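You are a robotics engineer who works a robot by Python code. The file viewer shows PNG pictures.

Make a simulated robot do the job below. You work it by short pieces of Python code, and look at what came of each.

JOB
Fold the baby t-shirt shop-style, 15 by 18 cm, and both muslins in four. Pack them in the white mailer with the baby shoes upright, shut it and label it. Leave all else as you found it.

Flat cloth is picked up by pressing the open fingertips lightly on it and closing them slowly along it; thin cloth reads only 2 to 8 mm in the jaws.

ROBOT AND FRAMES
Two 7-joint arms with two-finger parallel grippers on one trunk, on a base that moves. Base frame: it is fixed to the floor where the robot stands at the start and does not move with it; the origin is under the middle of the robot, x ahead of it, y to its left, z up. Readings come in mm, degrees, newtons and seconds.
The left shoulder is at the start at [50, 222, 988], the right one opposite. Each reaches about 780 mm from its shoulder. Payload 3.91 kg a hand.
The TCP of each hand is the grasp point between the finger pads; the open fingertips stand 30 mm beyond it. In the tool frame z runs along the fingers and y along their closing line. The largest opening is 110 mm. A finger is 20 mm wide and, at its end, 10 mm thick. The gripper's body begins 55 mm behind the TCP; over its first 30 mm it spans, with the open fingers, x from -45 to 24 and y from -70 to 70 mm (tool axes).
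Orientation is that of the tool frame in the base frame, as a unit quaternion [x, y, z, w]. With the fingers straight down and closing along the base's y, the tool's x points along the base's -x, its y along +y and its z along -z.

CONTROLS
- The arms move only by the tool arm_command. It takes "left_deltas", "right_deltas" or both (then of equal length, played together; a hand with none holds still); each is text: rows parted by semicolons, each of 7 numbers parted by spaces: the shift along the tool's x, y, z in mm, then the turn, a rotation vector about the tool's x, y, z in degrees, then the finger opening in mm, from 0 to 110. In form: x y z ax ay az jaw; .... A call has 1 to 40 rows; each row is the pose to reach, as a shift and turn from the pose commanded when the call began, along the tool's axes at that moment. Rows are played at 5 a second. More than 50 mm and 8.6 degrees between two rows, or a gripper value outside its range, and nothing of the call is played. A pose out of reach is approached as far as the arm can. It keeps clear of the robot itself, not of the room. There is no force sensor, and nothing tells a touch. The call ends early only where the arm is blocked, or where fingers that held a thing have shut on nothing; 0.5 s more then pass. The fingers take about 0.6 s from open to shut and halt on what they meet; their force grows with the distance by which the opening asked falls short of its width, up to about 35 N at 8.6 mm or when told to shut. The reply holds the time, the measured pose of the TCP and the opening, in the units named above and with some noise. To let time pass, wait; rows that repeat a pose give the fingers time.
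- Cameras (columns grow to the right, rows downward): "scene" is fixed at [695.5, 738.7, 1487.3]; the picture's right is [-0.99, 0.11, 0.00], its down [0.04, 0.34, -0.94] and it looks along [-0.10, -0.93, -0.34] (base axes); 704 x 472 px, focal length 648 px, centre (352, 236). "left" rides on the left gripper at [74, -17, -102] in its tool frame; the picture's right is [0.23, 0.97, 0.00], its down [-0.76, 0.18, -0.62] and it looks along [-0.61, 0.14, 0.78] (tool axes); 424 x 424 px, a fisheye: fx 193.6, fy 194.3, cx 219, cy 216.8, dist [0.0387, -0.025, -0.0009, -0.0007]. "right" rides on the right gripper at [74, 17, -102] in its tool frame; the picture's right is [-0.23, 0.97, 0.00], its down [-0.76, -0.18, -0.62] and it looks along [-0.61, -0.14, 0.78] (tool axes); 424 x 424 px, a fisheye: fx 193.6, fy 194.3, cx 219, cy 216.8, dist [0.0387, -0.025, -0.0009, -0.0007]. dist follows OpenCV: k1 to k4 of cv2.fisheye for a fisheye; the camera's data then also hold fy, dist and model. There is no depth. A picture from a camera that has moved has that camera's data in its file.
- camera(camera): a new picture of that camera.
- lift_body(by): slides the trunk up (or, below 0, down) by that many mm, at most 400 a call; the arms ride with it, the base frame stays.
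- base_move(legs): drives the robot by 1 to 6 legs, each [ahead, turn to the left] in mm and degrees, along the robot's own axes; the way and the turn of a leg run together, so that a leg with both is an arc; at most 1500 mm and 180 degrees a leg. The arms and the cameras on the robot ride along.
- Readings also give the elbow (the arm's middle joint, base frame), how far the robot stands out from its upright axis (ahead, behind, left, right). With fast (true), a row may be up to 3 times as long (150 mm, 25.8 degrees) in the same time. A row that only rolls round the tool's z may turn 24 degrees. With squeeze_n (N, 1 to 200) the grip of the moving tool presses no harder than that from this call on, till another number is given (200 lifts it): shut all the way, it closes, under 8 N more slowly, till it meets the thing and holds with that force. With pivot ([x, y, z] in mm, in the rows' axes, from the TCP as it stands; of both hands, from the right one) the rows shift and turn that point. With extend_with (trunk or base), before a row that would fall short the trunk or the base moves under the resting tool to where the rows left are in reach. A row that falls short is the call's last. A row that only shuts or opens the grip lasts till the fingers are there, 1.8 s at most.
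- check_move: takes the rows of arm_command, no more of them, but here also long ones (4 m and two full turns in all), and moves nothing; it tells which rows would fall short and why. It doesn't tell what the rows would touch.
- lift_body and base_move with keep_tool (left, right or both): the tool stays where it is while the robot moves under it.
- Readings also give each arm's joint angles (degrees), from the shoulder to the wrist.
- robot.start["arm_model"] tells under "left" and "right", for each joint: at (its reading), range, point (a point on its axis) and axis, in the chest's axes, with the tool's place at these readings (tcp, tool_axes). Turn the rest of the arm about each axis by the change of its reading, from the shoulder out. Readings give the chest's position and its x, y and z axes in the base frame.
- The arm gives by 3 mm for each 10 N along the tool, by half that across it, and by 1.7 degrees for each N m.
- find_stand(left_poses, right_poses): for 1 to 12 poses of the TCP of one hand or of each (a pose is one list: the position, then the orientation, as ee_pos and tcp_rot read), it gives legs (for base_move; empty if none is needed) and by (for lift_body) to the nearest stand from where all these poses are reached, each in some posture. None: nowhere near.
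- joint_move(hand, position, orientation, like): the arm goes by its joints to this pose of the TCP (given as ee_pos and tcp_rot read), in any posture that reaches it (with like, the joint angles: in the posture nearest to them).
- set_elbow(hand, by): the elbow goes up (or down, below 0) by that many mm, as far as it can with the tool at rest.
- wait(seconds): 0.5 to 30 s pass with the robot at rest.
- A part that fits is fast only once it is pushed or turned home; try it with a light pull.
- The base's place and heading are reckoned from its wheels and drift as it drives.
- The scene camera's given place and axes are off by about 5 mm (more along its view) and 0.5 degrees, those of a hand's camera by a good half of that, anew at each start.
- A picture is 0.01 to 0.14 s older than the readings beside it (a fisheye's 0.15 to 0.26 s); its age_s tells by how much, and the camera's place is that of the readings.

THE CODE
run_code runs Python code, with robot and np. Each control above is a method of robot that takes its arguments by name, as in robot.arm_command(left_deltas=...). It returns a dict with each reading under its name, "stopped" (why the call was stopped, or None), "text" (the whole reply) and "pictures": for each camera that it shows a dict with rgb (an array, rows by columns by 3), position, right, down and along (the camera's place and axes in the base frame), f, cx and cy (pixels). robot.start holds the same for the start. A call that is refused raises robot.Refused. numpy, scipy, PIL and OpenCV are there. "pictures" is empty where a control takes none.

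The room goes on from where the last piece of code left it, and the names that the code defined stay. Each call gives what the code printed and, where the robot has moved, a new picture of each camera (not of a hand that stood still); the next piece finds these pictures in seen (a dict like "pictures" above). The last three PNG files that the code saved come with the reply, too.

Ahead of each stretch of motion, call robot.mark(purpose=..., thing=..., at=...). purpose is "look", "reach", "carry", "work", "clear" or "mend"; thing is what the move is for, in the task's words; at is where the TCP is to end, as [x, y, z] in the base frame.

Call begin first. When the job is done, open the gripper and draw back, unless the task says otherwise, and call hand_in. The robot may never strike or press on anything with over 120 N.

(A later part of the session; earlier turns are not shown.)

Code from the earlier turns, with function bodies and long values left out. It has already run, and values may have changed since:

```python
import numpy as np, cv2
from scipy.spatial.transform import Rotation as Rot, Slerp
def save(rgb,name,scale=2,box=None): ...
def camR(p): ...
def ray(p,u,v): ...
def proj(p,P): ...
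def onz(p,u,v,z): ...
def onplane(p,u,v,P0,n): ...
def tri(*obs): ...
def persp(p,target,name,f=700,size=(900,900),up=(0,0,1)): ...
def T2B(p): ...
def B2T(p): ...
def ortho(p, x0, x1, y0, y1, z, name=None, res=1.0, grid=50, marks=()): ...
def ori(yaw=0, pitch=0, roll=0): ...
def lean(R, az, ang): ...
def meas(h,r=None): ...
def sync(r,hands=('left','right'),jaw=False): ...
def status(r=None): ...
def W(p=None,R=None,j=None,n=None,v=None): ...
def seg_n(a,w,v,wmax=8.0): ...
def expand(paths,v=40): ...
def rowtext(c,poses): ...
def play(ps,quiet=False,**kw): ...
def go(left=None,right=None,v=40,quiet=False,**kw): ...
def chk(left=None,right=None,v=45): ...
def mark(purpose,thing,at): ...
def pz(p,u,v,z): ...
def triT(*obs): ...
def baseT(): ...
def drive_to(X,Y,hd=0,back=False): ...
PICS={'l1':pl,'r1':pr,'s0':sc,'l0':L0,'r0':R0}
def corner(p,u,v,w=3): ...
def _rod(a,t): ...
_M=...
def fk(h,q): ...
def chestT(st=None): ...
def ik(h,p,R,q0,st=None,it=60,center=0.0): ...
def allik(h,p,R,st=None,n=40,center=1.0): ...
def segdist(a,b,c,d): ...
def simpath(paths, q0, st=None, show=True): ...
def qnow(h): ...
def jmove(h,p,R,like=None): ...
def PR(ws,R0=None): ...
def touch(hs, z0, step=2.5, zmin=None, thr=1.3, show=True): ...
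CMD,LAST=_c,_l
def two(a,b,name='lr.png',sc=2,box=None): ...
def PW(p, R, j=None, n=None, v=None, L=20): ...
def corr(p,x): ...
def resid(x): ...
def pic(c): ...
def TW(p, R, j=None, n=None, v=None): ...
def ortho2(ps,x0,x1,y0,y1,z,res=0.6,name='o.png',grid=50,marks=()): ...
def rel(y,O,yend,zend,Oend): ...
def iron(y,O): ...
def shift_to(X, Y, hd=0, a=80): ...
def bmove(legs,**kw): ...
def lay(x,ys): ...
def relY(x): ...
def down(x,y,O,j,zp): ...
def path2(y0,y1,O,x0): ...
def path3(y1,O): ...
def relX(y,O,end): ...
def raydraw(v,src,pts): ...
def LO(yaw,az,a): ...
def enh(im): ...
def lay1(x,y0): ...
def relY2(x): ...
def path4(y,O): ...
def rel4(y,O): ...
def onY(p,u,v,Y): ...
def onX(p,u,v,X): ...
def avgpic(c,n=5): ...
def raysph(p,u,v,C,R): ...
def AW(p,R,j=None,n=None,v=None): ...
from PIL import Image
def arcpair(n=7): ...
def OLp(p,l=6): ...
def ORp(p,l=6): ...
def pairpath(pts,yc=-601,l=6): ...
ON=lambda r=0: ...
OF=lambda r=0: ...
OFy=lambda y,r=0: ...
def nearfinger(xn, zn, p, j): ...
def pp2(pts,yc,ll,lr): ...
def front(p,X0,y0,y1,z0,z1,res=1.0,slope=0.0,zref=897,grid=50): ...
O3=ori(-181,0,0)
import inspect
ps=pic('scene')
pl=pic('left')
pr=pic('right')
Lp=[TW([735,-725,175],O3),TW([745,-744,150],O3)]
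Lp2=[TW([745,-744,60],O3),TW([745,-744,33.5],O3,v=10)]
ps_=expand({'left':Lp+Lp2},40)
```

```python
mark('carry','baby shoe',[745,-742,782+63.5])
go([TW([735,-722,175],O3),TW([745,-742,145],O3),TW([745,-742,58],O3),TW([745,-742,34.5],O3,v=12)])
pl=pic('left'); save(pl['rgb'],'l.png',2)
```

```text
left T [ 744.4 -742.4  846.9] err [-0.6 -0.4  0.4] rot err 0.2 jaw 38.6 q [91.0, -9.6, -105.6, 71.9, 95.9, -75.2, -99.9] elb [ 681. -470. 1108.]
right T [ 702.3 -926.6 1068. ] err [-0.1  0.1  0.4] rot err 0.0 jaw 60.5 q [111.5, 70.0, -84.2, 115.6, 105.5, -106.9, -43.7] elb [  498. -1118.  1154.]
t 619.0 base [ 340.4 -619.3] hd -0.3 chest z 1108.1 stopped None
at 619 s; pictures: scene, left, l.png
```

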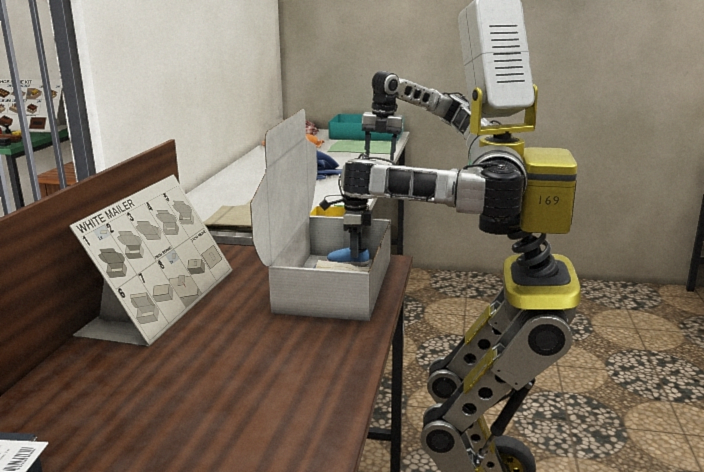

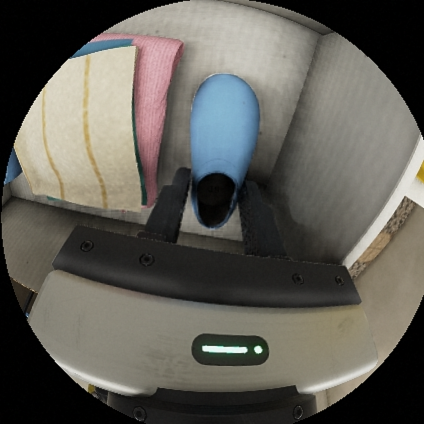

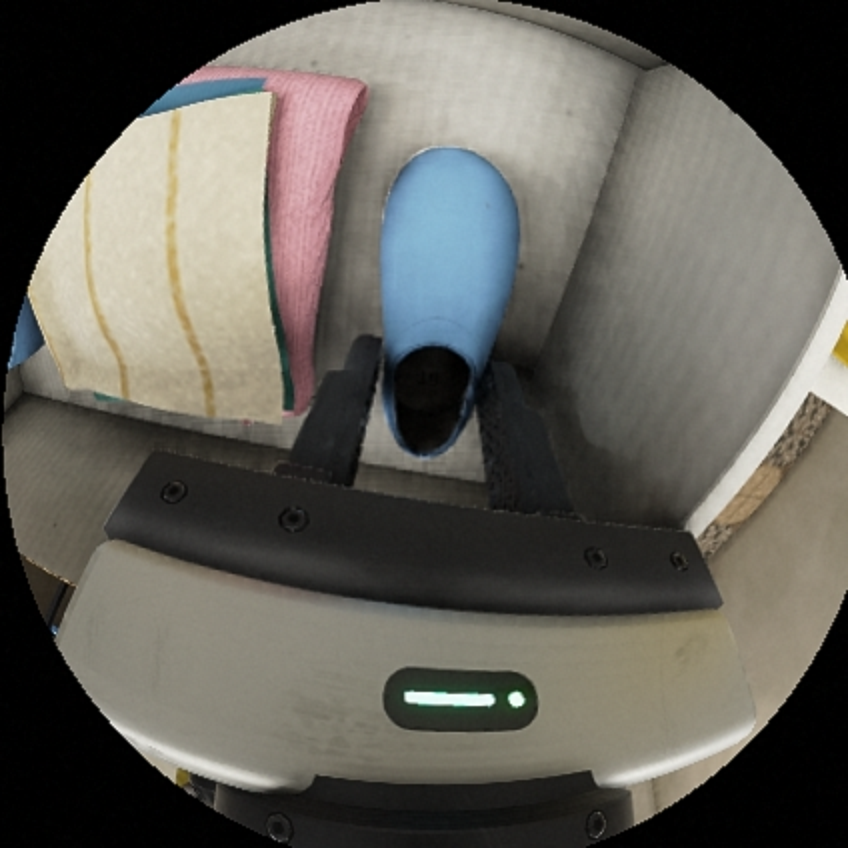

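```python
go([TW([745,-742,33],O3),W(j=51,n=2)],quiet=True)
mark('clear','baby shoe',[742,-725,782+190])
go([TW([745,-742,85],O3,v=26),TW([744,-738,135],O3),TW([738,-705,170],O3)],squeeze_n=200)
pl=pic('left'); save(pl['rgb'],'l.png',2); PICS['l45']=pl
```

```text
left T [ 738.1 -704.7  982. ] err [0.1 0.3 0. ] rot err 0.4 jaw 51.5 q [104.1, 0.0, -94.4, 82.7, 104.4, -87.3, -98.6] elb [ 680. -421. 1179.]
right T [ 702.3 -926.7 1067.6] err [-0.1 -0.   0. ] rot err 0.1 jaw 60.5 q [111.4, 70.1, -84.3, 115.7, 105.5, -106.9, -43.7] elb [  498. -1118.  1154.]
t 621.5 base [ 340.4 -619.3] hd -0.3 chest z 1108.4 stopped None
at 621 s; pictures: scene, left, l.png
```

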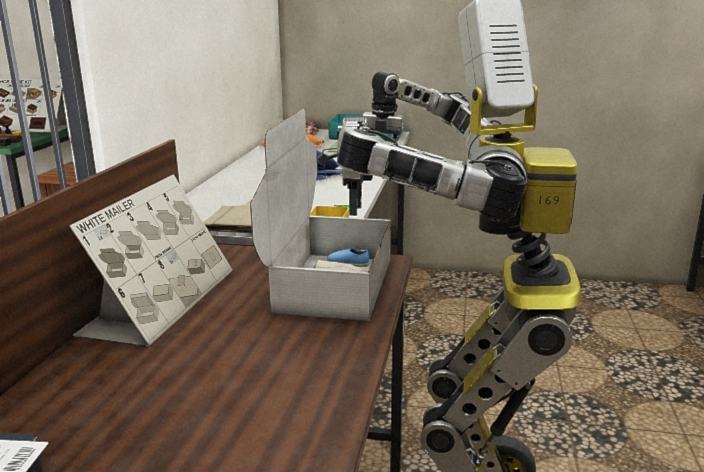

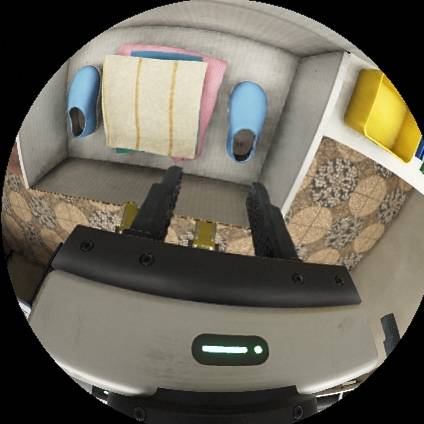

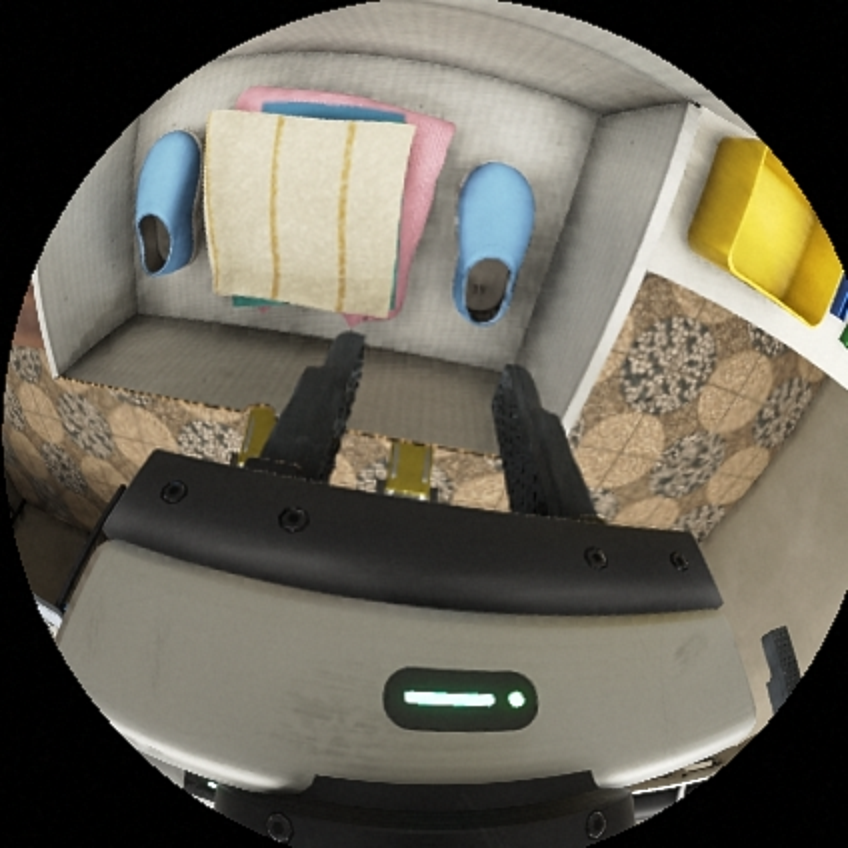

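```python
print(list(PICS.keys()))
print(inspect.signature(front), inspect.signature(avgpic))
sa=avgpic('scene',8)
save(sa['rgb'],'s.png',5,box=(60,160,250,355))
f1=front(PICS['l25'],897,-950,-290,870,1230,0.7,0) 
f2=front(PICS['r25'],897,-950,-290,870,1230,0.7,0)
print(type(f1))
Image.fromarray(np.vstack([np.asarray(f1),np.asarray(f2)])).save('f.png')
```

```text
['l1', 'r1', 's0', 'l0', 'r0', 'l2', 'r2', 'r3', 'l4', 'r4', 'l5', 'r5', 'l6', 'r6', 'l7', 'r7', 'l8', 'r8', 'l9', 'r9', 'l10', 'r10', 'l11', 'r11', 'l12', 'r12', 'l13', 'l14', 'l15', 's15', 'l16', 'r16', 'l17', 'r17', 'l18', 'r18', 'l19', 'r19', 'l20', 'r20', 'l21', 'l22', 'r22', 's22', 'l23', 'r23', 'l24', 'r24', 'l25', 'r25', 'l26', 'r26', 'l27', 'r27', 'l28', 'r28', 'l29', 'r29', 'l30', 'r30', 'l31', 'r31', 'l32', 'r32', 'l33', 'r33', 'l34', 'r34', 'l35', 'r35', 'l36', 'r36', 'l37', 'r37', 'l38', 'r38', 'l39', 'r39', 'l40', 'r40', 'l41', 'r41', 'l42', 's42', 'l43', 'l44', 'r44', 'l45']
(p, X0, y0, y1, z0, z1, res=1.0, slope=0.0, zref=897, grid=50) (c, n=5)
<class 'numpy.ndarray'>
at 621 s; pictures: s.png, f.png
```

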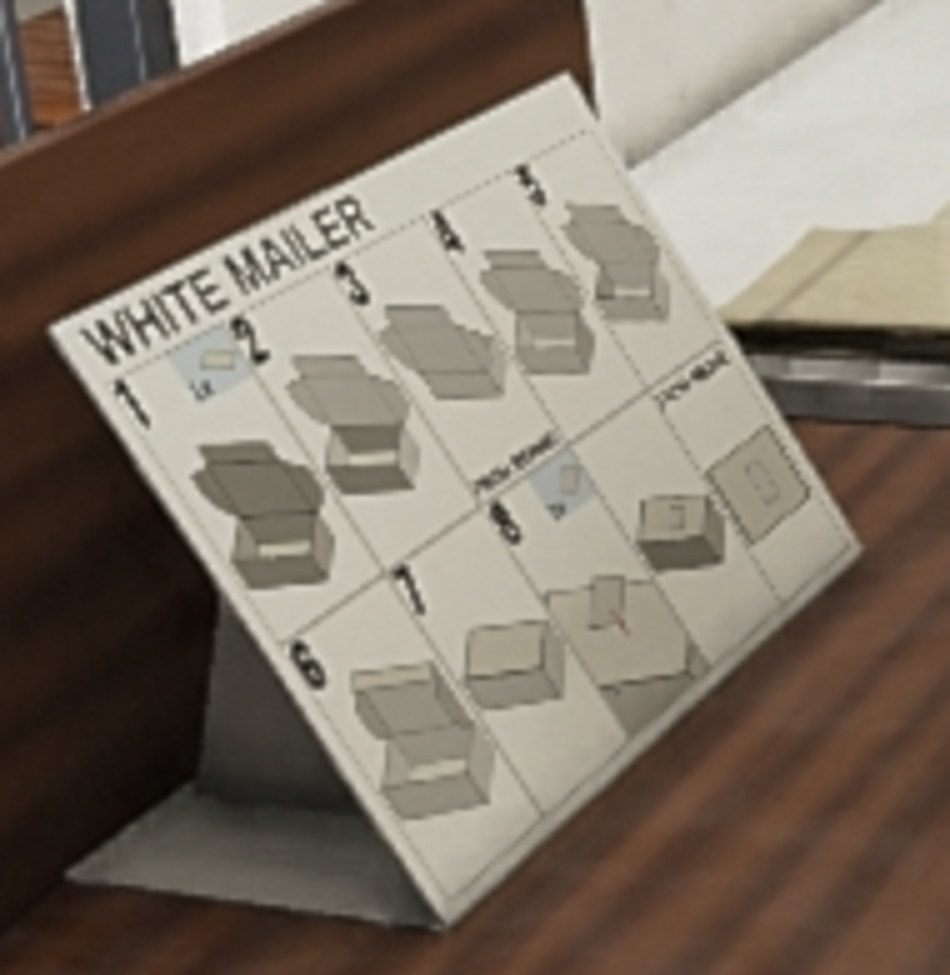

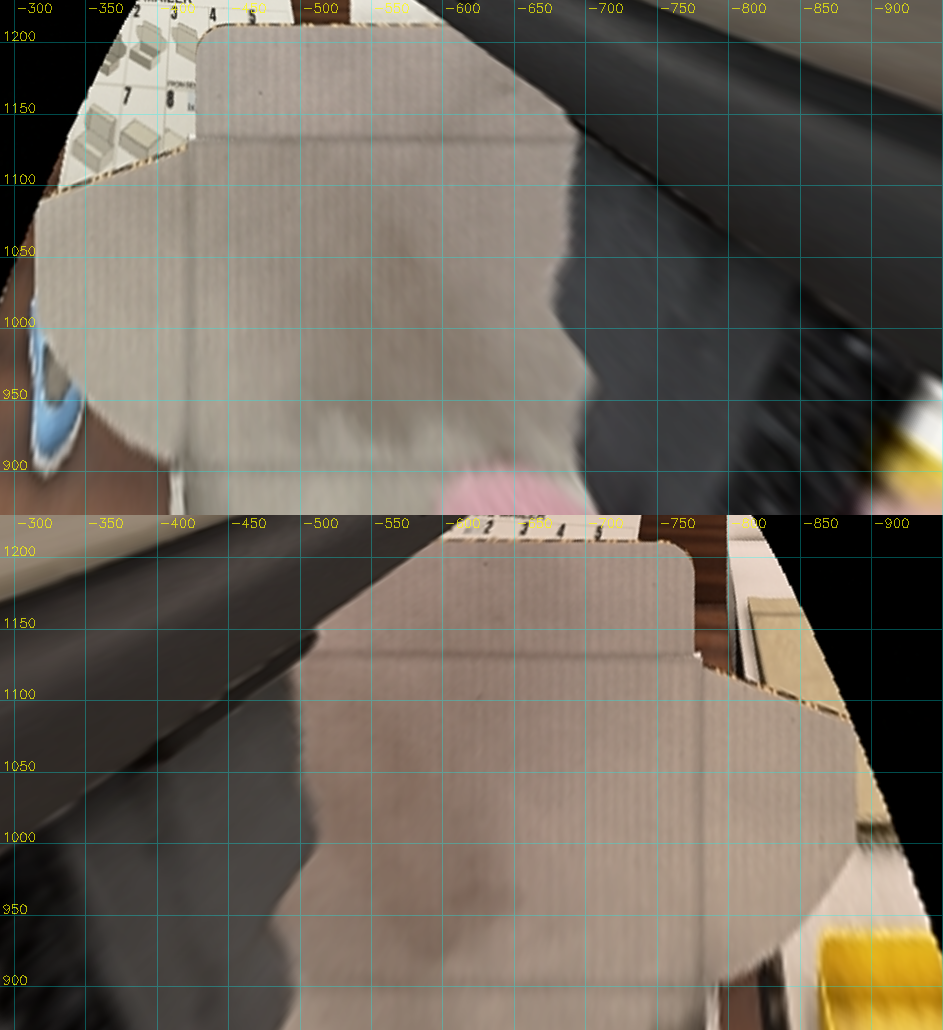

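```python
print(LAST['r']['text'][-900:])
print(_M['left']['rng'], _M['right']['rng'])
BX=dict(X=897.,Z=893.,yl=-438.,yr=-796.,L=235.)
def Rl(th): return Rot.from_euler('y',-th,degrees=True)
def lidpt(th,s,n,y): return np.array([BX['X'],y,BX['Z']])+Rl(th).apply([-n,0,s])
def tuckW(h,th,psi,t,y,j=None,da=0,lat=0,**kw):
    a=th+psi; tip=lidpt(th,BX['L'],0,y)+Rl(a).apply([0,0,t])
    R0=lean(ori(-90),-90,lat) if h=='left' else lean(ori(90),90,lat)
    return AW(tip,Rl(a+da)*R0,j,**kw)
def dustW(h,th,phi,r,s,beta,j=None,back=0,dphi=0,**kw):
    sg=1 if h=='left' else -1; y=BX['yl'] if h=='left' else BX['yr']
    Rz=Rot.from_euler('z',sg*phi,degrees=True)
    tip=lidpt(th,s,0,y)+(Rl(th)*Rz).apply([0,sg*r,0])
    R=Rl(th)*Rot.from_euler('z',sg*(phi+dphi),degrees=True)*lean(ori(-90*sg),-90*sg,beta)
    return AW(tip-R.apply([0,0,back]),R,j,**kw)
st=(340.4,-619.3,-0.3,1236)
def sim2(L,R,st,start=None,v=45,q0=None):
    keep=dict(CMD)
    if start: CMD.update(start)
    try:
        ps_=expand({'left':L,'right':R},v)
    finally: CMD.update(keep)
    return simpath(ps_,q0 or {'left':qnow('left'),'right':qnow('right')},st)
dz=np.array([0,0,128.])
start={h:(CMD[h][0]+dz,CMD[h][1],CMD[h][2]) for h in CMD}
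L=[AW([790,-400,1130],lean(ori(-110),-90,15)),dustW('left',0,0,82,160,35,back=70),dustW('left',0,0,82,160,35)]
R=[AW([800,-760,1240],ORp(20,0)),tuckW('right',0,0,100,-720,da=20),tuckW('right',0,0,40,-720,da=15)]
for a in (30,45,60,75,90,105,120,128): R.append(tuckW('right',0,a,40,-720))
sim2(L,R,st,start)
```

```text
time_s: 621.5
left_ee_pos: [507.6, -885.3, 982.0]
left_tcp_rot: [0.989, -0.15, 0.001, 0.002]
left_gripper_width: 51.5
left_joint angles: [104.1, 0.0, -94.4, 82.7, 104.4, -87.3, -98.6]
left_elbow: [532.0, -597.0, 1179.0]
right_ee_pos: [410.2, -1088.0, 1067.6]
right_tcp_rot: [-0.61, 0.792, -0.028, 0.023]
right_gripper_width: 60.5
right_joint angles: [111.4, 70.1, -84.3, 115.7, 105.5, -106.9, -43.7]
right_elbow: [160.0, -1213.0, 1154.0]
left joints allow a turn about the tool's z of: [70.0, -300.0]
trunk travel left (down, up): [-350.0, 132.0]
robot x, y, heading: [150.5, -690.5, -16.8]
stands out: [500.0, 290.0, 290.0, 560.0]
chest position: [149.1, -692.2, 1108.4]
chest axes: [[0.9571, -0.2898, -0.0001], [0.2898, 0.9571, 0.0001], [0.0001, -0.0001, 1.0]]
[[ -66.  170.]
 [ -23.  147.]
 [-147.  147.]
 [   2.  144.]
 [-164.  164.]
 [-115.  115.]
 [-172.  172.]] [[ -66.  170.]
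 [ -23.  147.]
 [-147.  147.]
 [   2.  144.]
 [-164.  164.]
 [-115.  115.]
 [-172.  172.]]
0  l e0 q[107, 6, -97, 87, 109, -84, -94] el[677, -389, 1322] r e0 q[138, 66, -115, 115, 111, -96, -45] el[488, -1106, 1334] d244
1  l e0 q[108, 12, -97, 91, 109, -84, -89] el[674, -356, 1323] r e0 q[137, 62, -113, 114, 111, -94, -42] el[499, -1098, 1343] d262
2  l e0 q[108, 18, -97, 95, 110, -84, -85] el[668, -323, 1322] r e0 q[136, 59, -111, 113, 111, -93, -40] el[510, -1089, 1351] d280
3  l e0 q[108, 25, -97, 97, 110, -84, -81] el[658, -293, 1319] r e0 q[135, 56, -109, 112, 111, -92, -38] el[521, -1079, 1360] d298
4  l e0 q[108, 31, -97, 99, 111, -84, -78] el[646, -264, 1317] r e0 q[134, 53, -108, 111, 111, -91, -36] el[532, -1068, 1367] d316
5  l e0 q[109, 36, -97, 100, 111, -84, -75] el[632, -238, 1314] r e0 q[134, 50, -107, 109, 110, -90, -34] el[542, -1057, 1375] d334
6  l e0 q[109, 42, -97, 101, 112, -85, -73] el[616, -215, 1310] r e0 q[133, 46, -105, 107, 110, -89, -32] el[552, -1045, 1382] d351
7  l e0 q[110, 47, -97, 100, 113, -86, -71] el[599, -195, 1307] r e0 q[133, 43, -104, 105, 109, -89, -31] el[561, -1032, 1388] d368
8  l e0 q[110, 51, -98, 99, 113, -86, -69] el[583, -178, 1303] r e0 q[132, 40, -103, 103, 108, -88, -30] el[570, -1018, 1394] d385
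9  l e0 q[111, 55, -98, 98, 114, -87, -67] el[567, -165, 1300] r e0 q[132, 37, -103, 101, 107, -88, -28] el[578, -1004, 1400] d401
10  l e0 q[107, 56, -96, 88, 116, -88, -71] el[570, -164, 1287] r e0 q[129, 33, -102, 95, 106, -87, -30] el[593, -988, 1397] d421
11  l e0 q[103, 54, -93, 78, 119, -89, -75] el[578, -168, 1276] r e0 q[127, 29, -102, 89, 105, -87, -33] el[607, -971, 1393] d441
12  l e0 q[99, 52, -91, 65, 122, -90, -79] el[591, -177, 1266] r e0 q[124, 25, -102, 82, 103, -86, -36] el[621, -953, 1388] d444
13  l e0 q[96, 47, -90, 49, 125, -93, -84] el[610, -195, 1259] r e0 q[122, 21, -101, 74, 102, -86, -39] el[633, -932, 1382] d444
14  l e0 q[90, 47, -83, 54, 121, -90, -81] el[610, -194, 1237] r e0 q[118, 21, -101, 75, 101, -86, -38] el[641, -934, 1366] d444
15  l e0 q[83, 46, -77, 58, 116, -87, -79] el[611, -196, 1215] r e0 q[114, 22, -101, 75, 100, -85, -38] el[649, -934, 1350] d442
16  l e0 q[83, 46, -77, 58, 116, -87, -79] el[611, -196, 1215] r e0 q[113, 27, -98, 87, 91, -82, -30] el[642, -958, 1342] d441
17  l e0 q[83, 46, -77, 58, 116, -87, -79] el[611, -196, 1215] r e0 q[112, 30, -96, 98, 82, -81, -22] el[636, -977, 1335] d442
18  l e0 q[83, 46, -77, 58, 116, -87, -79] el[611, -196, 1215] r e0 q[110, 33, -96, 106, 72, -80, -15] el[633, -988, 1325] d442
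19  l e0 q[83, 46, -77, 58, 116, -87, -79] el[611, -196, 1215] r e0 q[108, 35, -96, 114, 61, -80, -8] el[632, -997, 1315] d443
20  l e0 q[83, 46, -77, 58, 116, -87, -79] el[611, -196, 1215] r e0 q[106, 36, -97, 120, 50, -81, -2] el[632, -1002, 1303] d443
21  l e0 q[83, 46, -77, 58, 116, -87, -79] el[611, -196, 1215] r e0 q[103, 37, -99, 124, 38, -83, 4] el[634, -1004, 1289] d428
22  l e0 q[83, 46, -77, 58, 116, -87, -79] el[611, -196, 1215] r e0 q[99, 37, -101, 128, 24, -87, 8] el[637, -1005, 1270] d418
23  l e0 q[83, 46, -77, 58, 116, -87, -79] el[611, -196, 1215] r e0 q[90, 37, -99, 129, 9, -91, 7] el[638, -1006, 1231] d413
24  l e0 q[83, 46, -77, 58, 116, -87, -79] el[611, -196, 1215] r e0 q[23, 13, -38, 129, -27, -74, -51] el[516, -899, 972] d414
25  l e0 q[83, 46, -77, 58, 116, -87, -79] el[611, -196, 1215] r e0 q[18, 16, -40, 127, -37, -63, -43] el[494, -911, 966] d419
26  l e0 q[83, 46, -77, 58, 116, -87, -79] el[611, -196, 1215] r e0 q[15, 18, -41, 123, -49, -55, -33] el[479, -920, 962] d431
27  l e0 q[83, 46, -77, 58, 116, -87, -79] el[611, -196, 1215] r e0 q[14, 20, -43, 119, -64, -50, -18] el[473, -929, 963] d444
28  l e0 q[83, 46, -77, 58, 116, -87, -79] el[611, -196, 1215] r e0 q[16, 22, -47, 112, -79, -50, -2] el[480, -940, 969] d444
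29  l e0 q[83, 46, -77, 58, 116, -87, -79] el[611, -196, 1215] r e0 q[21, 25, -54, 105, -90, -57, 12] el[500, -951, 981] d444
30  l e0 q[83, 46, -77, 58, 116, -87, -79] el[611, -196, 1215] r e0 q[27, 25, -61, 96, -99, -65, 24] el[523, -952, 993] d444
at 621 s; pictures: none, as the robot has not moved
```

```python
mark('reach','mailer flaps',[870,-720,1273])
r=robot.lift_body(by=126); sync(r); status()
CMD['left']=(CMD['left'][0],CMD['left'][1],51.); CMD['right']=(CMD['right'][0],CMD['right'][1],60.)
L=[AW([790,-400,1135],lean(ori(-110),-90,15),56),dustW('left',0,0,82,160,35,56,back=80)]
R=[AW([800,-770,1240],ORp(18,0)),AW([878,-720,1243],ORp(22,0))]
c=chk(L,R)
if 'every row' in c['text']:
    go(L,R,v=45)
    pl=avgpic('left',3); pr=avgpic('right',3); PICS['l46']=pl; PICS['r46']=pr
    save(pl['rgb'],'l.png',2); save(pr['rgb'],'r.png',2)
```

```text
left T [ 737.8 -704.9 1107.5] err [0. 0. 0.] rot err 0.0 jaw 51.5 q [104.3, -0.2, -94.8, 82.7, 104.8, -87.0, -98.6] elb [ 680. -421. 1307.]
right T [ 702.4 -926.8 1192.9] err [0. 0. 0.] rot err 0.0 jaw 60.5 q [111.3, 70.1, -84.4, 115.8, 105.4, -106.7, -43.8] elb [  498. -1118.  1280.]
t 623.5 base [ 340.4 -619.3] hd -0.3 chest z 1234.8 stopped None
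check(14 rows): every row is in reach
left T [ 897.5 -293.7 1144.4] err [ 0.5 -0.8  1.3] rot err 0.4 jaw 54.6 q [98.2, 45.5, -92.2, 45.7, 126.7, -95.4, -85.8] elb [ 613. -202. 1266.]
right T [ 866.  -720.2 1271.3] err [-0.8 -0.2  0.5] rot err 0.3 jaw 60.5 q [114.3, 23.4, -85.0, 79.5, 91.1, -96.2, -34.2] elb [ 643. -945. 1352.]
t 627.0 base [ 340.3 -619.3] hd -0.3 chest z 1235.2 stopped None
at 627 s; pictures: scene, right, left, l.png, r.png
```

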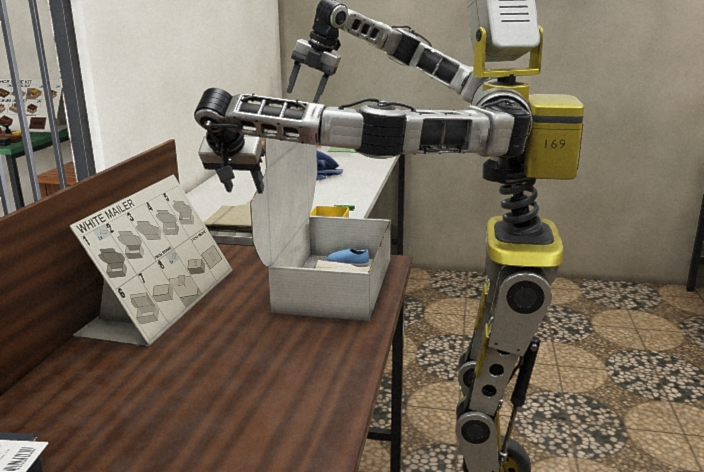

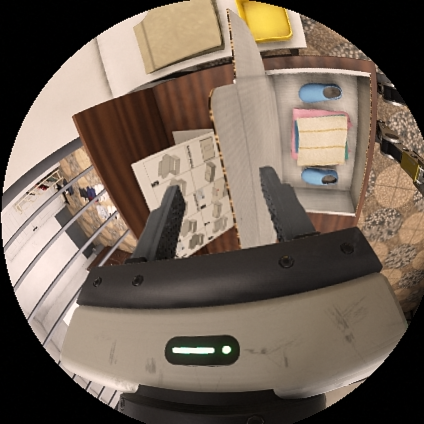

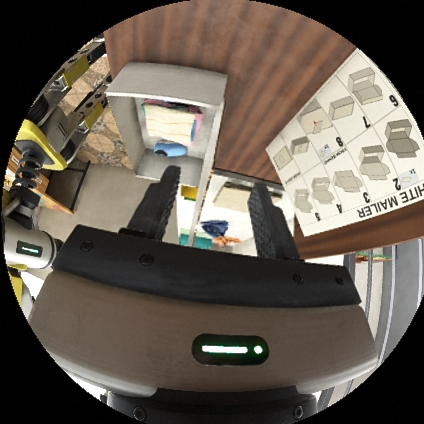

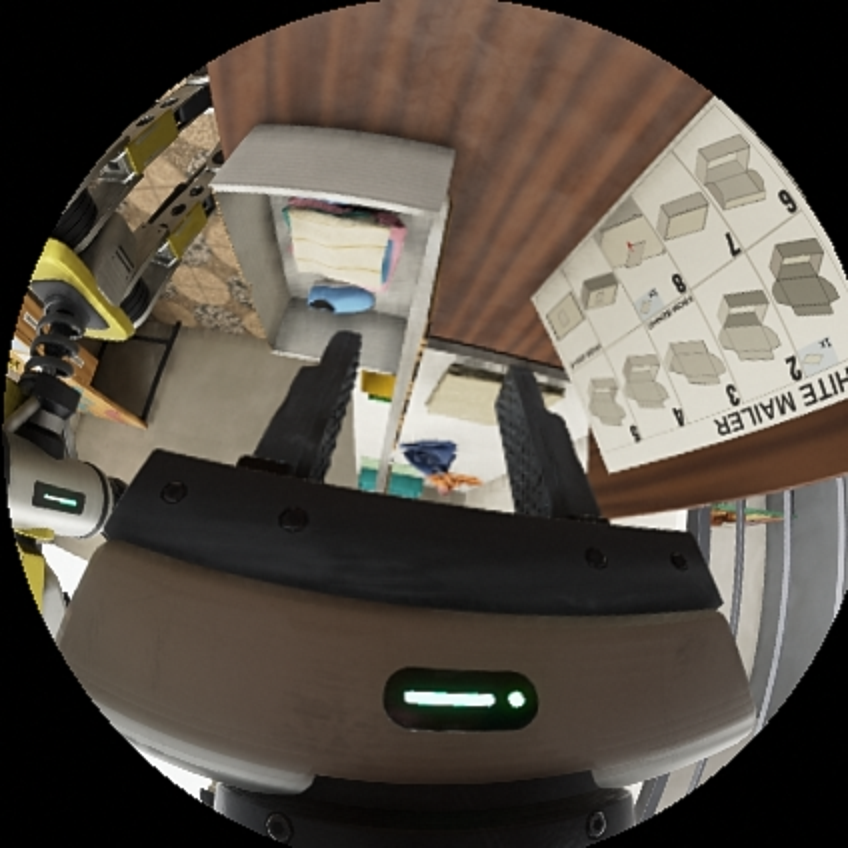

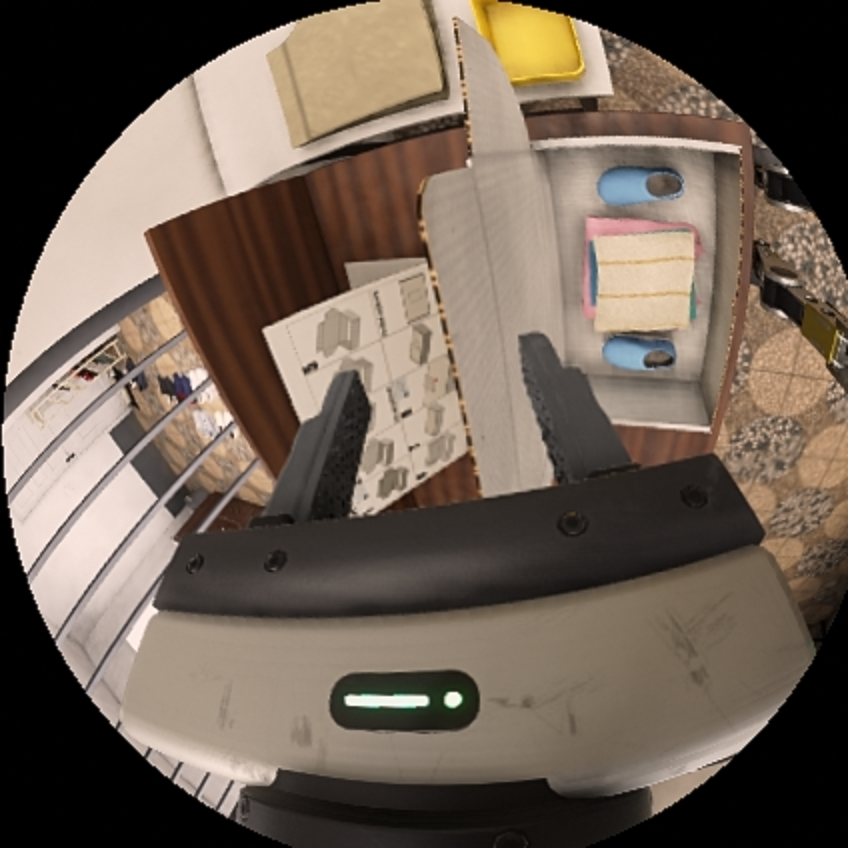

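```python
BX.update(xf=661.5,wl=-422.,wr=-811.,rim=897.)
def model(th=0,psi=0,pl_=0,pr_=0):
    B=BX; ls=[]
    ls.append([[B['X'],B['wl'],B['rim']],[B['xf'],B['wl'],B['rim']],[B['xf'],B['wr'],B['rim']],[B['X'],B['wr'],B['rim']]])
    ls.append([[B['X'],B['wl'],B['rim']],[B['X'],B['wl'],781],[B['xf'],B['wl'],781],[B['xf'],B['wl'],B['rim']]])
    ls.append([lidpt(th,0,0,B['yl']),lidpt(th,B['L'],0,B['yl']),lidpt(th,B['L'],0,B['yr']),lidpt(th,0,0,B['yr']),lidpt(th,0,0,B['yl'])])
    d=Rl(th+psi).apply([0,0,1])
    a=lidpt(th,B['L'],0,B['yl']-3); b=lidpt(th,B['L'],0,B['yr']+3)
    ls.append([a,a+80*d,b+80*d,b])
    for sg,y,ph in ((1,B['yl'],pl_),(-1,B['yr'],pr_)):
        e=(Rl(th)*Rot.from_euler('z',sg*ph,degrees=True)).apply([0,sg,0])
        ls.append([lidpt(th,s,0,y)+r*e for r,s in ((0,7),(48,30),(78,62),(111,107),(111,189),(0,229))])
    return ls
def overlay(p,ls,name,sc=3,box=None,col=(255,0,0)):
    im=cv2.resize(np.asarray(p['rgb']).astype(np.uint8),None,fx=sc,fy=sc,interpolation=cv2.INTER_CUBIC)
    for l in ls:
        l=np.array(l,float)
        for a,b in zip(l[:-1],l[1:]):
            P=a+(b-a)*np.linspace(0,1,25)[:,None]; uv=proj(p,np.array([T2B(x) for x in P]))
            for u,v in (uv+0.5)*sc-0.5:
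                if 0<=u<im.shape[1] and 0<=v<im.shape[0]: cv2.circle(im,(int(round(u)),int(round(v))),1,col,-1)
    I=Image.fromarray(im)
    if box: I=I.crop([int(x*sc) for x in box])
    if name: I.save(name)
    return I
overlay(pl,model(),'l.png',5,(90,50,270,260)); overlay(pr,model(),'r.png',4,(190,0,400,260))
sa=avgpic('scene',4); overlay(sa,model(),'s.png',5,(230,100,410,330))
```

```text
at 627 s; pictures: l.png, r.png, s.png
```

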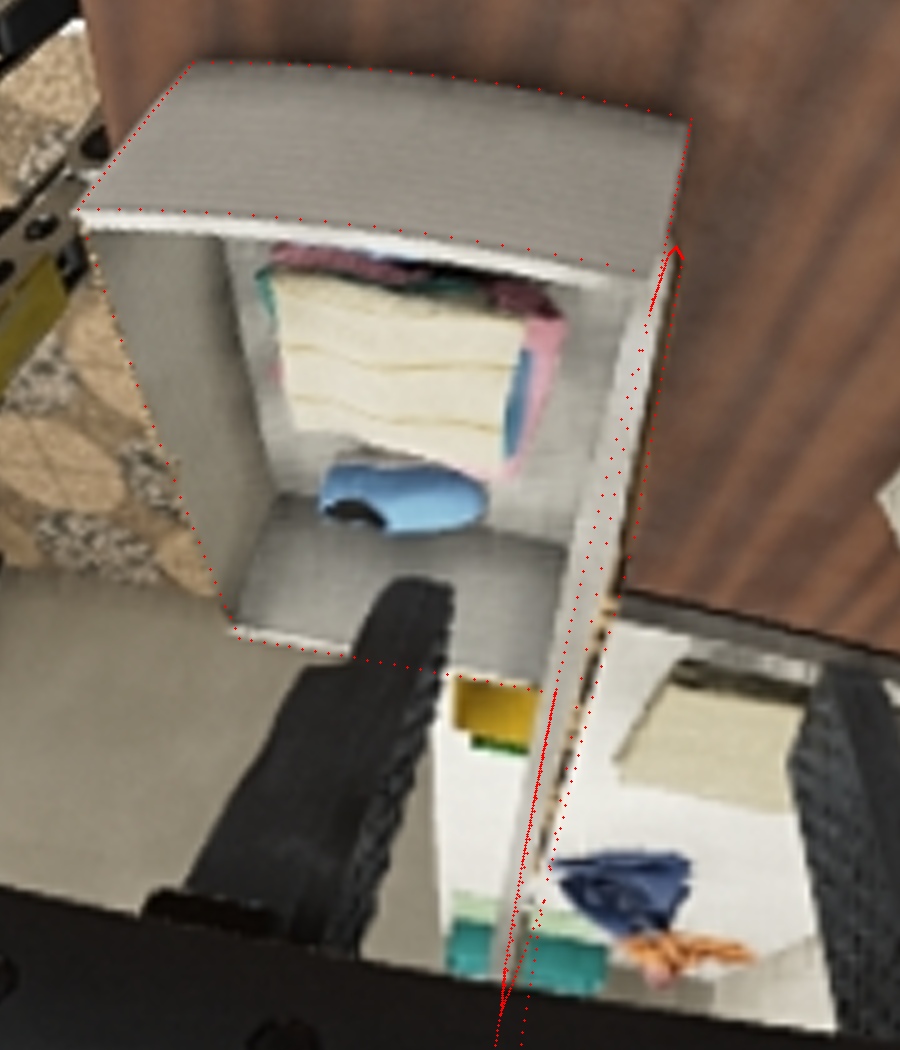

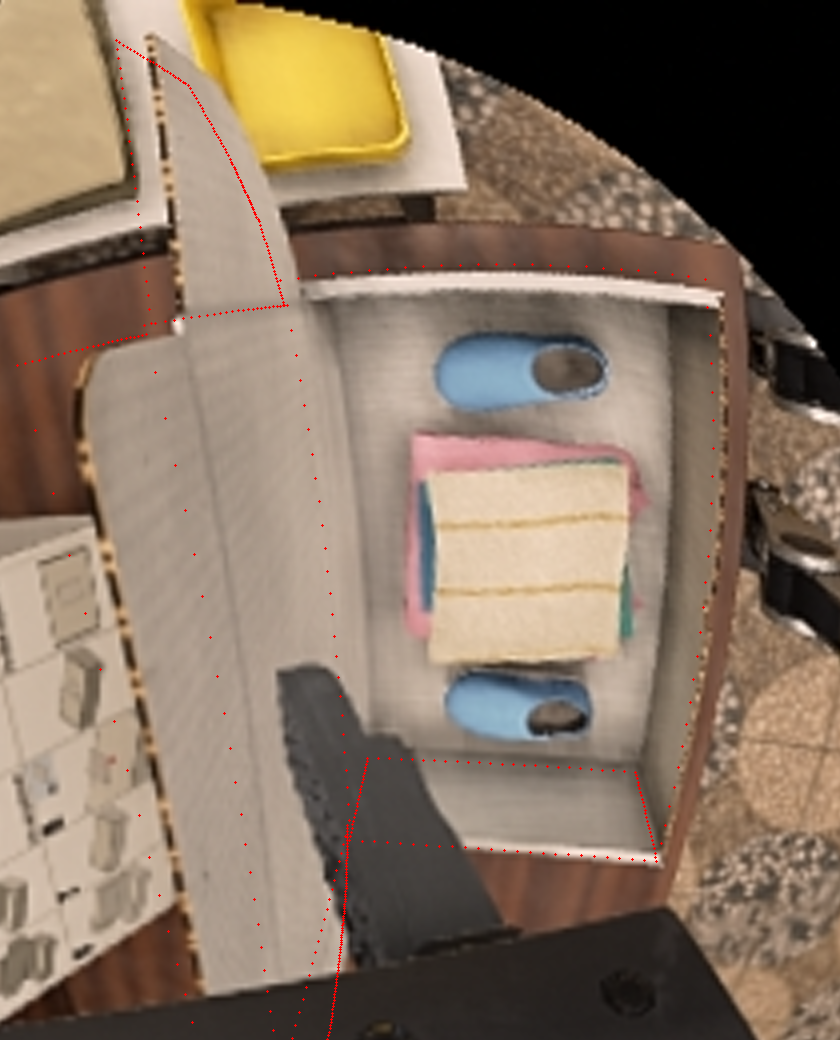

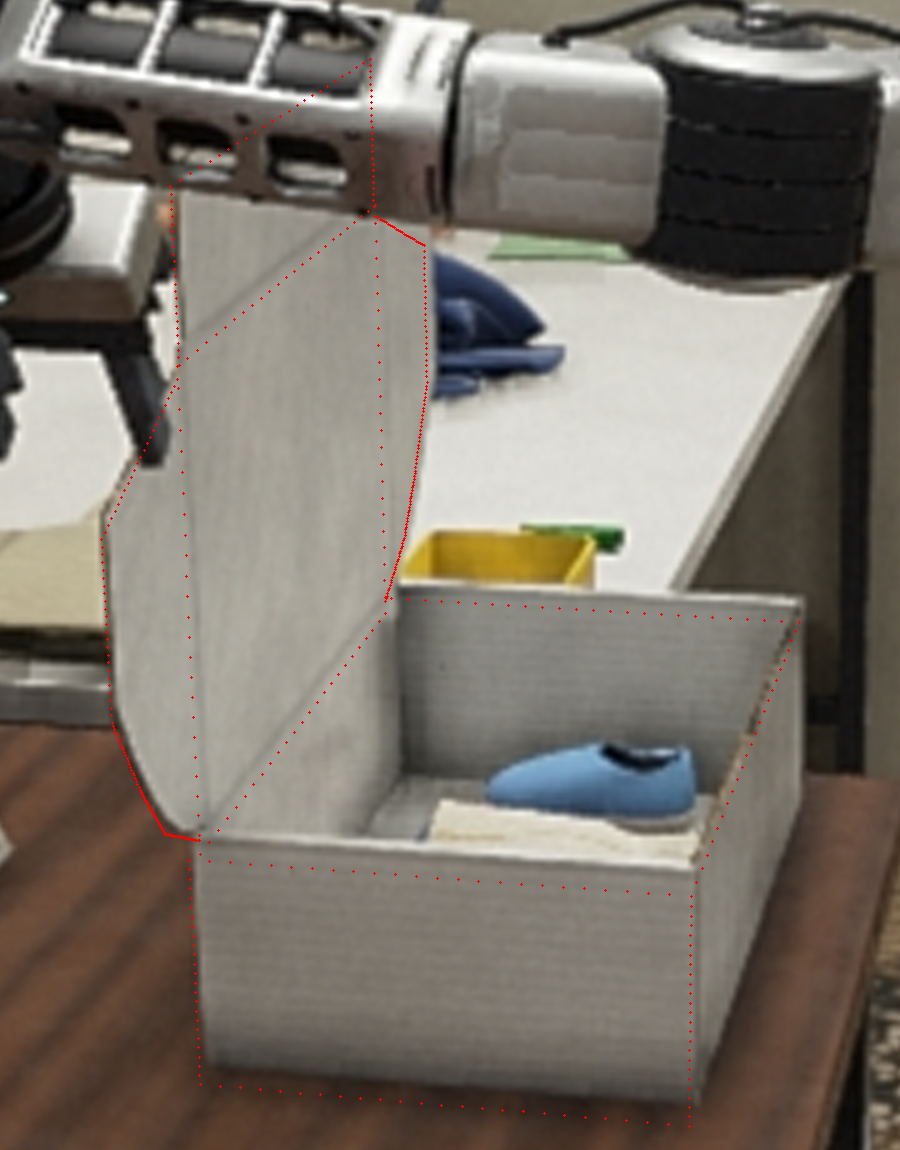

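```python
def px(u,v,x0,y0,sc): return (u+0.5)/sc-0.5+x0,(v+0.5)/sc-0.5+y0
for nm,u,v,z in (('top',82,400,1208),('top',125,640,1208),('top',200,985,1208),('fold',188,350,1128),('fold',230,620,1128),('fold',285,985,1128),('notch',178,325,1126),('corner',152,35,1082),('hinge',300,300,897),('fr in',722,305,897),('fr out',723,292,897),('fl out',660,862,897),('rim back',310,283,897)):
    print(nm,pz(pr,*px(u,v,190,0,4),z).round(1))
for nm,u,v,z in (('tf',78,212,897),('bf',192,63,781),('bb',690,122,781),('corner',612,597,1082),('notch',535,875,1126),('fr out',232,635,897)):
    print(nm,pz(pl,*px(u,v,90,50,5),z).round(1))
p45=PICS['l45']
overlay(p45,model(),'l.png',3,(0,0,400,260))
print(B2T(pl['position']),B2T(pr['position']))
```

```text
top [ 884.6 -782.5 1208. ]
top [ 888.6 -726.9 1208. ]
top [ 890.6 -607.9 1208. ]
fold [ 885.5 -785.9 1128. ]
fold [ 888.8 -697.4 1128. ]
fold [ 887.9 -518.4 1128. ]
notch [ 887.5 -793.9 1126. ]
corner [ 884.4 -905.  1082. ]
hinge [ 888.4 -797.9  897. ]
fr in [ 652.3 -797.1  897. ]
fr out [ 650.9 -804.8  897. ]
fl out [ 658.5 -421.4  897. ]
rim back [ 881.1 -807.   897. ]
tf [ 661.2 -423.7  897. ]
bf [ 660.7 -422.4  781. ]
bb [ 896.8 -423.5  781. ]
corner [ 896.4 -350.3 1082. ]
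notch [ 892.9 -419.5 1126. ]
fr out [ 656.7 -807.7  897. ]
[ 885.1 -175.3 1185.8] [ 812.6 -793.5 1360.5]
at 627 s; pictures: l.png
```

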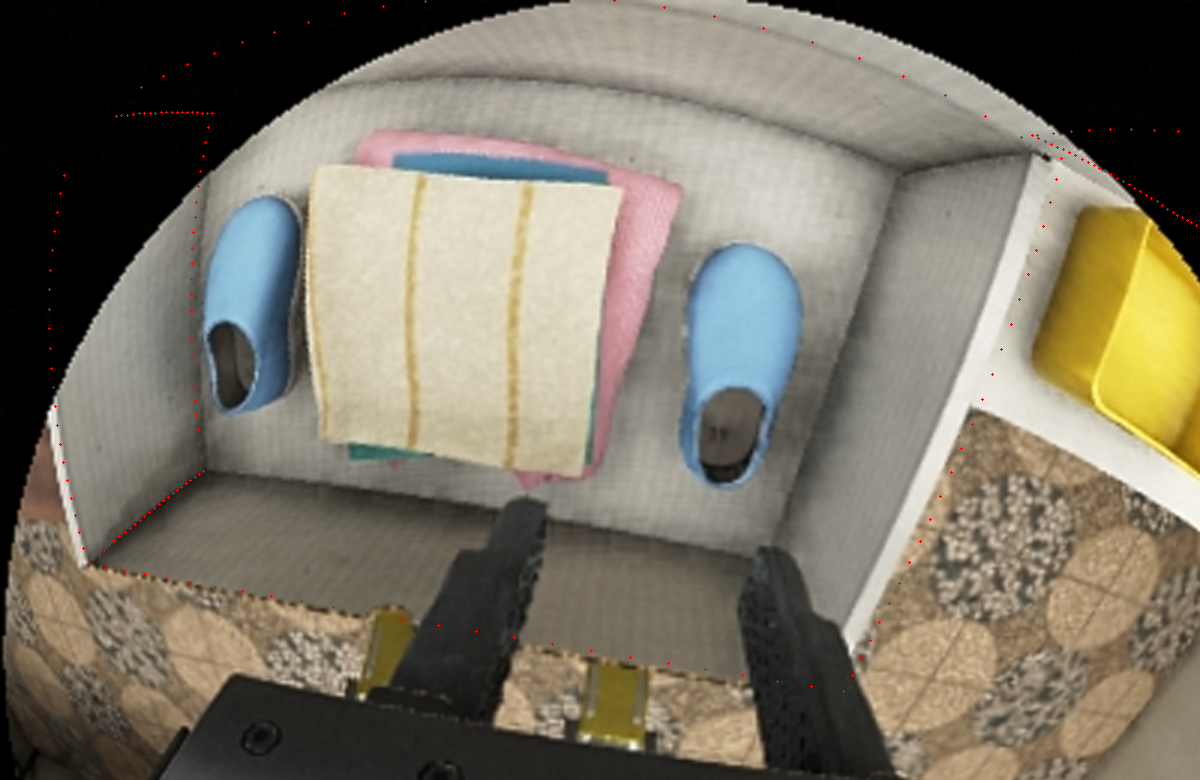

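```python
BX=dict(X=892.5,Y=-615.5,Z=894.,yaw=-1.0,hw=178.5,L=234.,D=235.5,ow=192.5,rim=897.)
def Rb(): return Rot.from_euler('z',BX['yaw'],degrees=True)
def boxpt(x,y,z): return np.array([BX['X'],BX['Y'],0.])+Rb().apply([x,y,z])   # x from hinge (negative toward robot), y from centre, z absolute
def lidpt(th,s,n,y): return boxpt(0,y,BX['Z'])+(Rb()*Rl(th)).apply([-n,0,s])
def tuckW(h,th,psi,t,y,j=None,da=0,lat=0,back=0,**kw):
    a=th+psi; tip=lidpt(th,BX['L'],0,y)+(Rb()*Rl(a)).apply([0,0,t])
    R=Rb()*Rl(a+da)*(lean(ori(-90),-90,lat) if h=='left' else lean(ori(90),90,lat))
    return AW(tip-R.apply([0,0,back]),R,j,**kw)
def dustW(h,th,phi,r,s,beta,j=None,back=0,dphi=0,**kw):
    sg=1 if h=='left' else -1
    tip=lidpt(th,s,0,sg*BX['hw'])+(Rb()*Rl(th)*Rot.from_euler('z',sg*phi,degrees=True)).apply([0,sg*r,0])
    R=Rb()*Rl(th)*Rot.from_euler('z',sg*(phi+dphi),degrees=True)*lean(ori(-90*sg),-90*sg,beta)
    return AW(tip-R.apply([0,0,back]),R,j,**kw)
def model(th=0,psi=0,pl_=0,pr_=0):
    B=BX; ls=[]; D=B['D']; o=B['ow']; z=B['rim']; hw=B['hw']
    ls.append([boxpt(0,o,z),boxpt(-D,o,z),boxpt(-D,-o,z),boxpt(0,-o,z)])
    for sg in (1,-1): ls.append([boxpt(0,sg*o,z),boxpt(0,sg*o,781),boxpt(-D,sg*o,781),boxpt(-D,sg*o,z)])
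    ls.append([lidpt(th,0,0,hw),lidpt(th,B['L'],0,hw),lidpt(th,B['L'],0,-hw),lidpt(th,0,0,-hw),lidpt(th,0,0,hw)])
    d=(Rb()*Rl(th+psi)).apply([0,0,1])
    a=lidpt(th,B['L'],0,hw-3); b=lidpt(th,B['L'],0,-hw+3)
    ls.append([a,a+80*d,b+80*d,b])
    for sg,ph in ((1,pl_),(-1,pr_)):
        e=(Rb()*Rl(th)*Rot.from_euler('z',sg*ph,degrees=True)).apply([0,sg,0])
        ls.append([lidpt(th,s,0,sg*hw)+r*e for r,s in ((0,6),(48,29),(78,61),(111,106),(111,188),(0,228))])
    return ls
overlay(pr,model(),'r.png',4,(190,0,400,260))
L=[dustW('left',0,0,82,160,35,30,back=40),dustW('left',0,0,82,160,35,24),W(j=8)]
R=[tuckW('right',0,0,80,-95,40,da=20),tuckW('right',0,0,40,-95,30,da=14),tuckW('right',0,12,40,-95,12,da=4)]
for a in (30,45,60,75,90,105,120,128): R.append(tuckW('right',0,a,40,-95,6))
c=chk(L,R)
```

```text
check(18 rows): every row is in reach
at 627 s; pictures: scene, r.png
```

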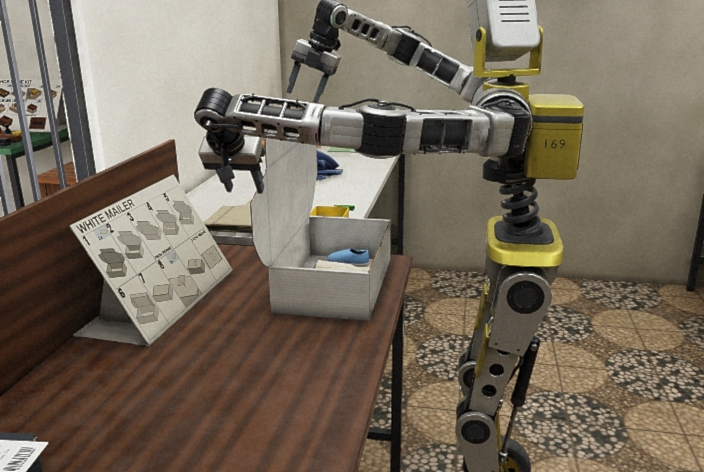

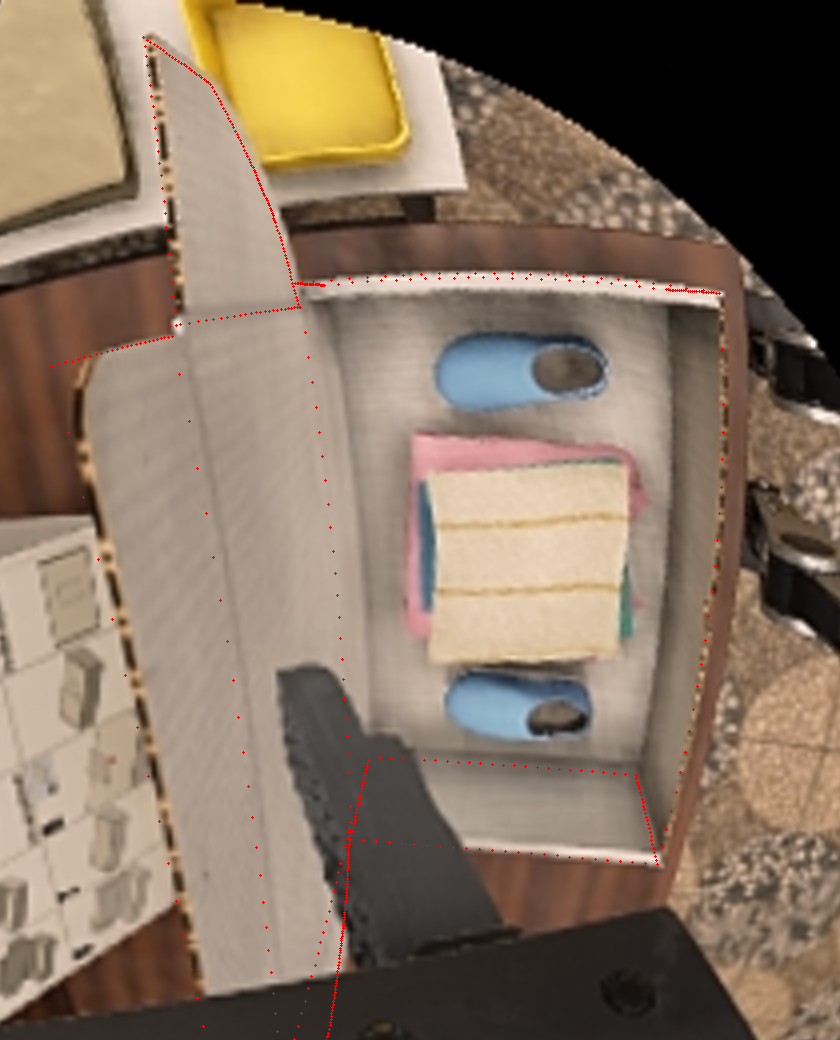

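```python
mark('reach','tuck flap',tuckW('right',0.4,0,36,-95)['p'])
L=[dustW('left',0.4,0,82,160,35,34,back=40),dustW('left',0.4,0,82,160,35,20),dustW('left',0.4,0,82,160,35,8)]
R=[tuckW('right',0.4,0,80,-95,40,da=18),tuckW('right',0.4,0,38,-95,28,da=11),tuckW('right',0.4,4,36,-95,13,da=4)]
go(L,R,v=25)
pl=pic('left'); pr=pic('right')
overlay(pl,model(0.4,4),'l.png',3,(60,20,330,290)); overlay(pr,model(0.4,4),'r.png',3,(100,0,400,290))
```

```text
left T [ 897.1 -338.9 1079.6] err [ 1.  -1.1  1. ] rot err 0.1 jaw 7.8 q [92.2, 46.6, -94.1, 56.6, 127.3, -83.3, -83.4] elb [ 611. -198. 1241.]
right T [ 882.  -710.  1193.6] err [-0.1  0.3  0. ] rot err 0.4 jaw 13.4 q [106.5, 17.7, -88.0, 68.0, 95.6, -97.3, -38.6] elb [ 665. -917. 1317.]
t 628.4 base [ 340.4 -619.3] hd -0.3 chest z 1233.8 stopped None
at 628 s; pictures: scene, right, left, l.png, r.png
```

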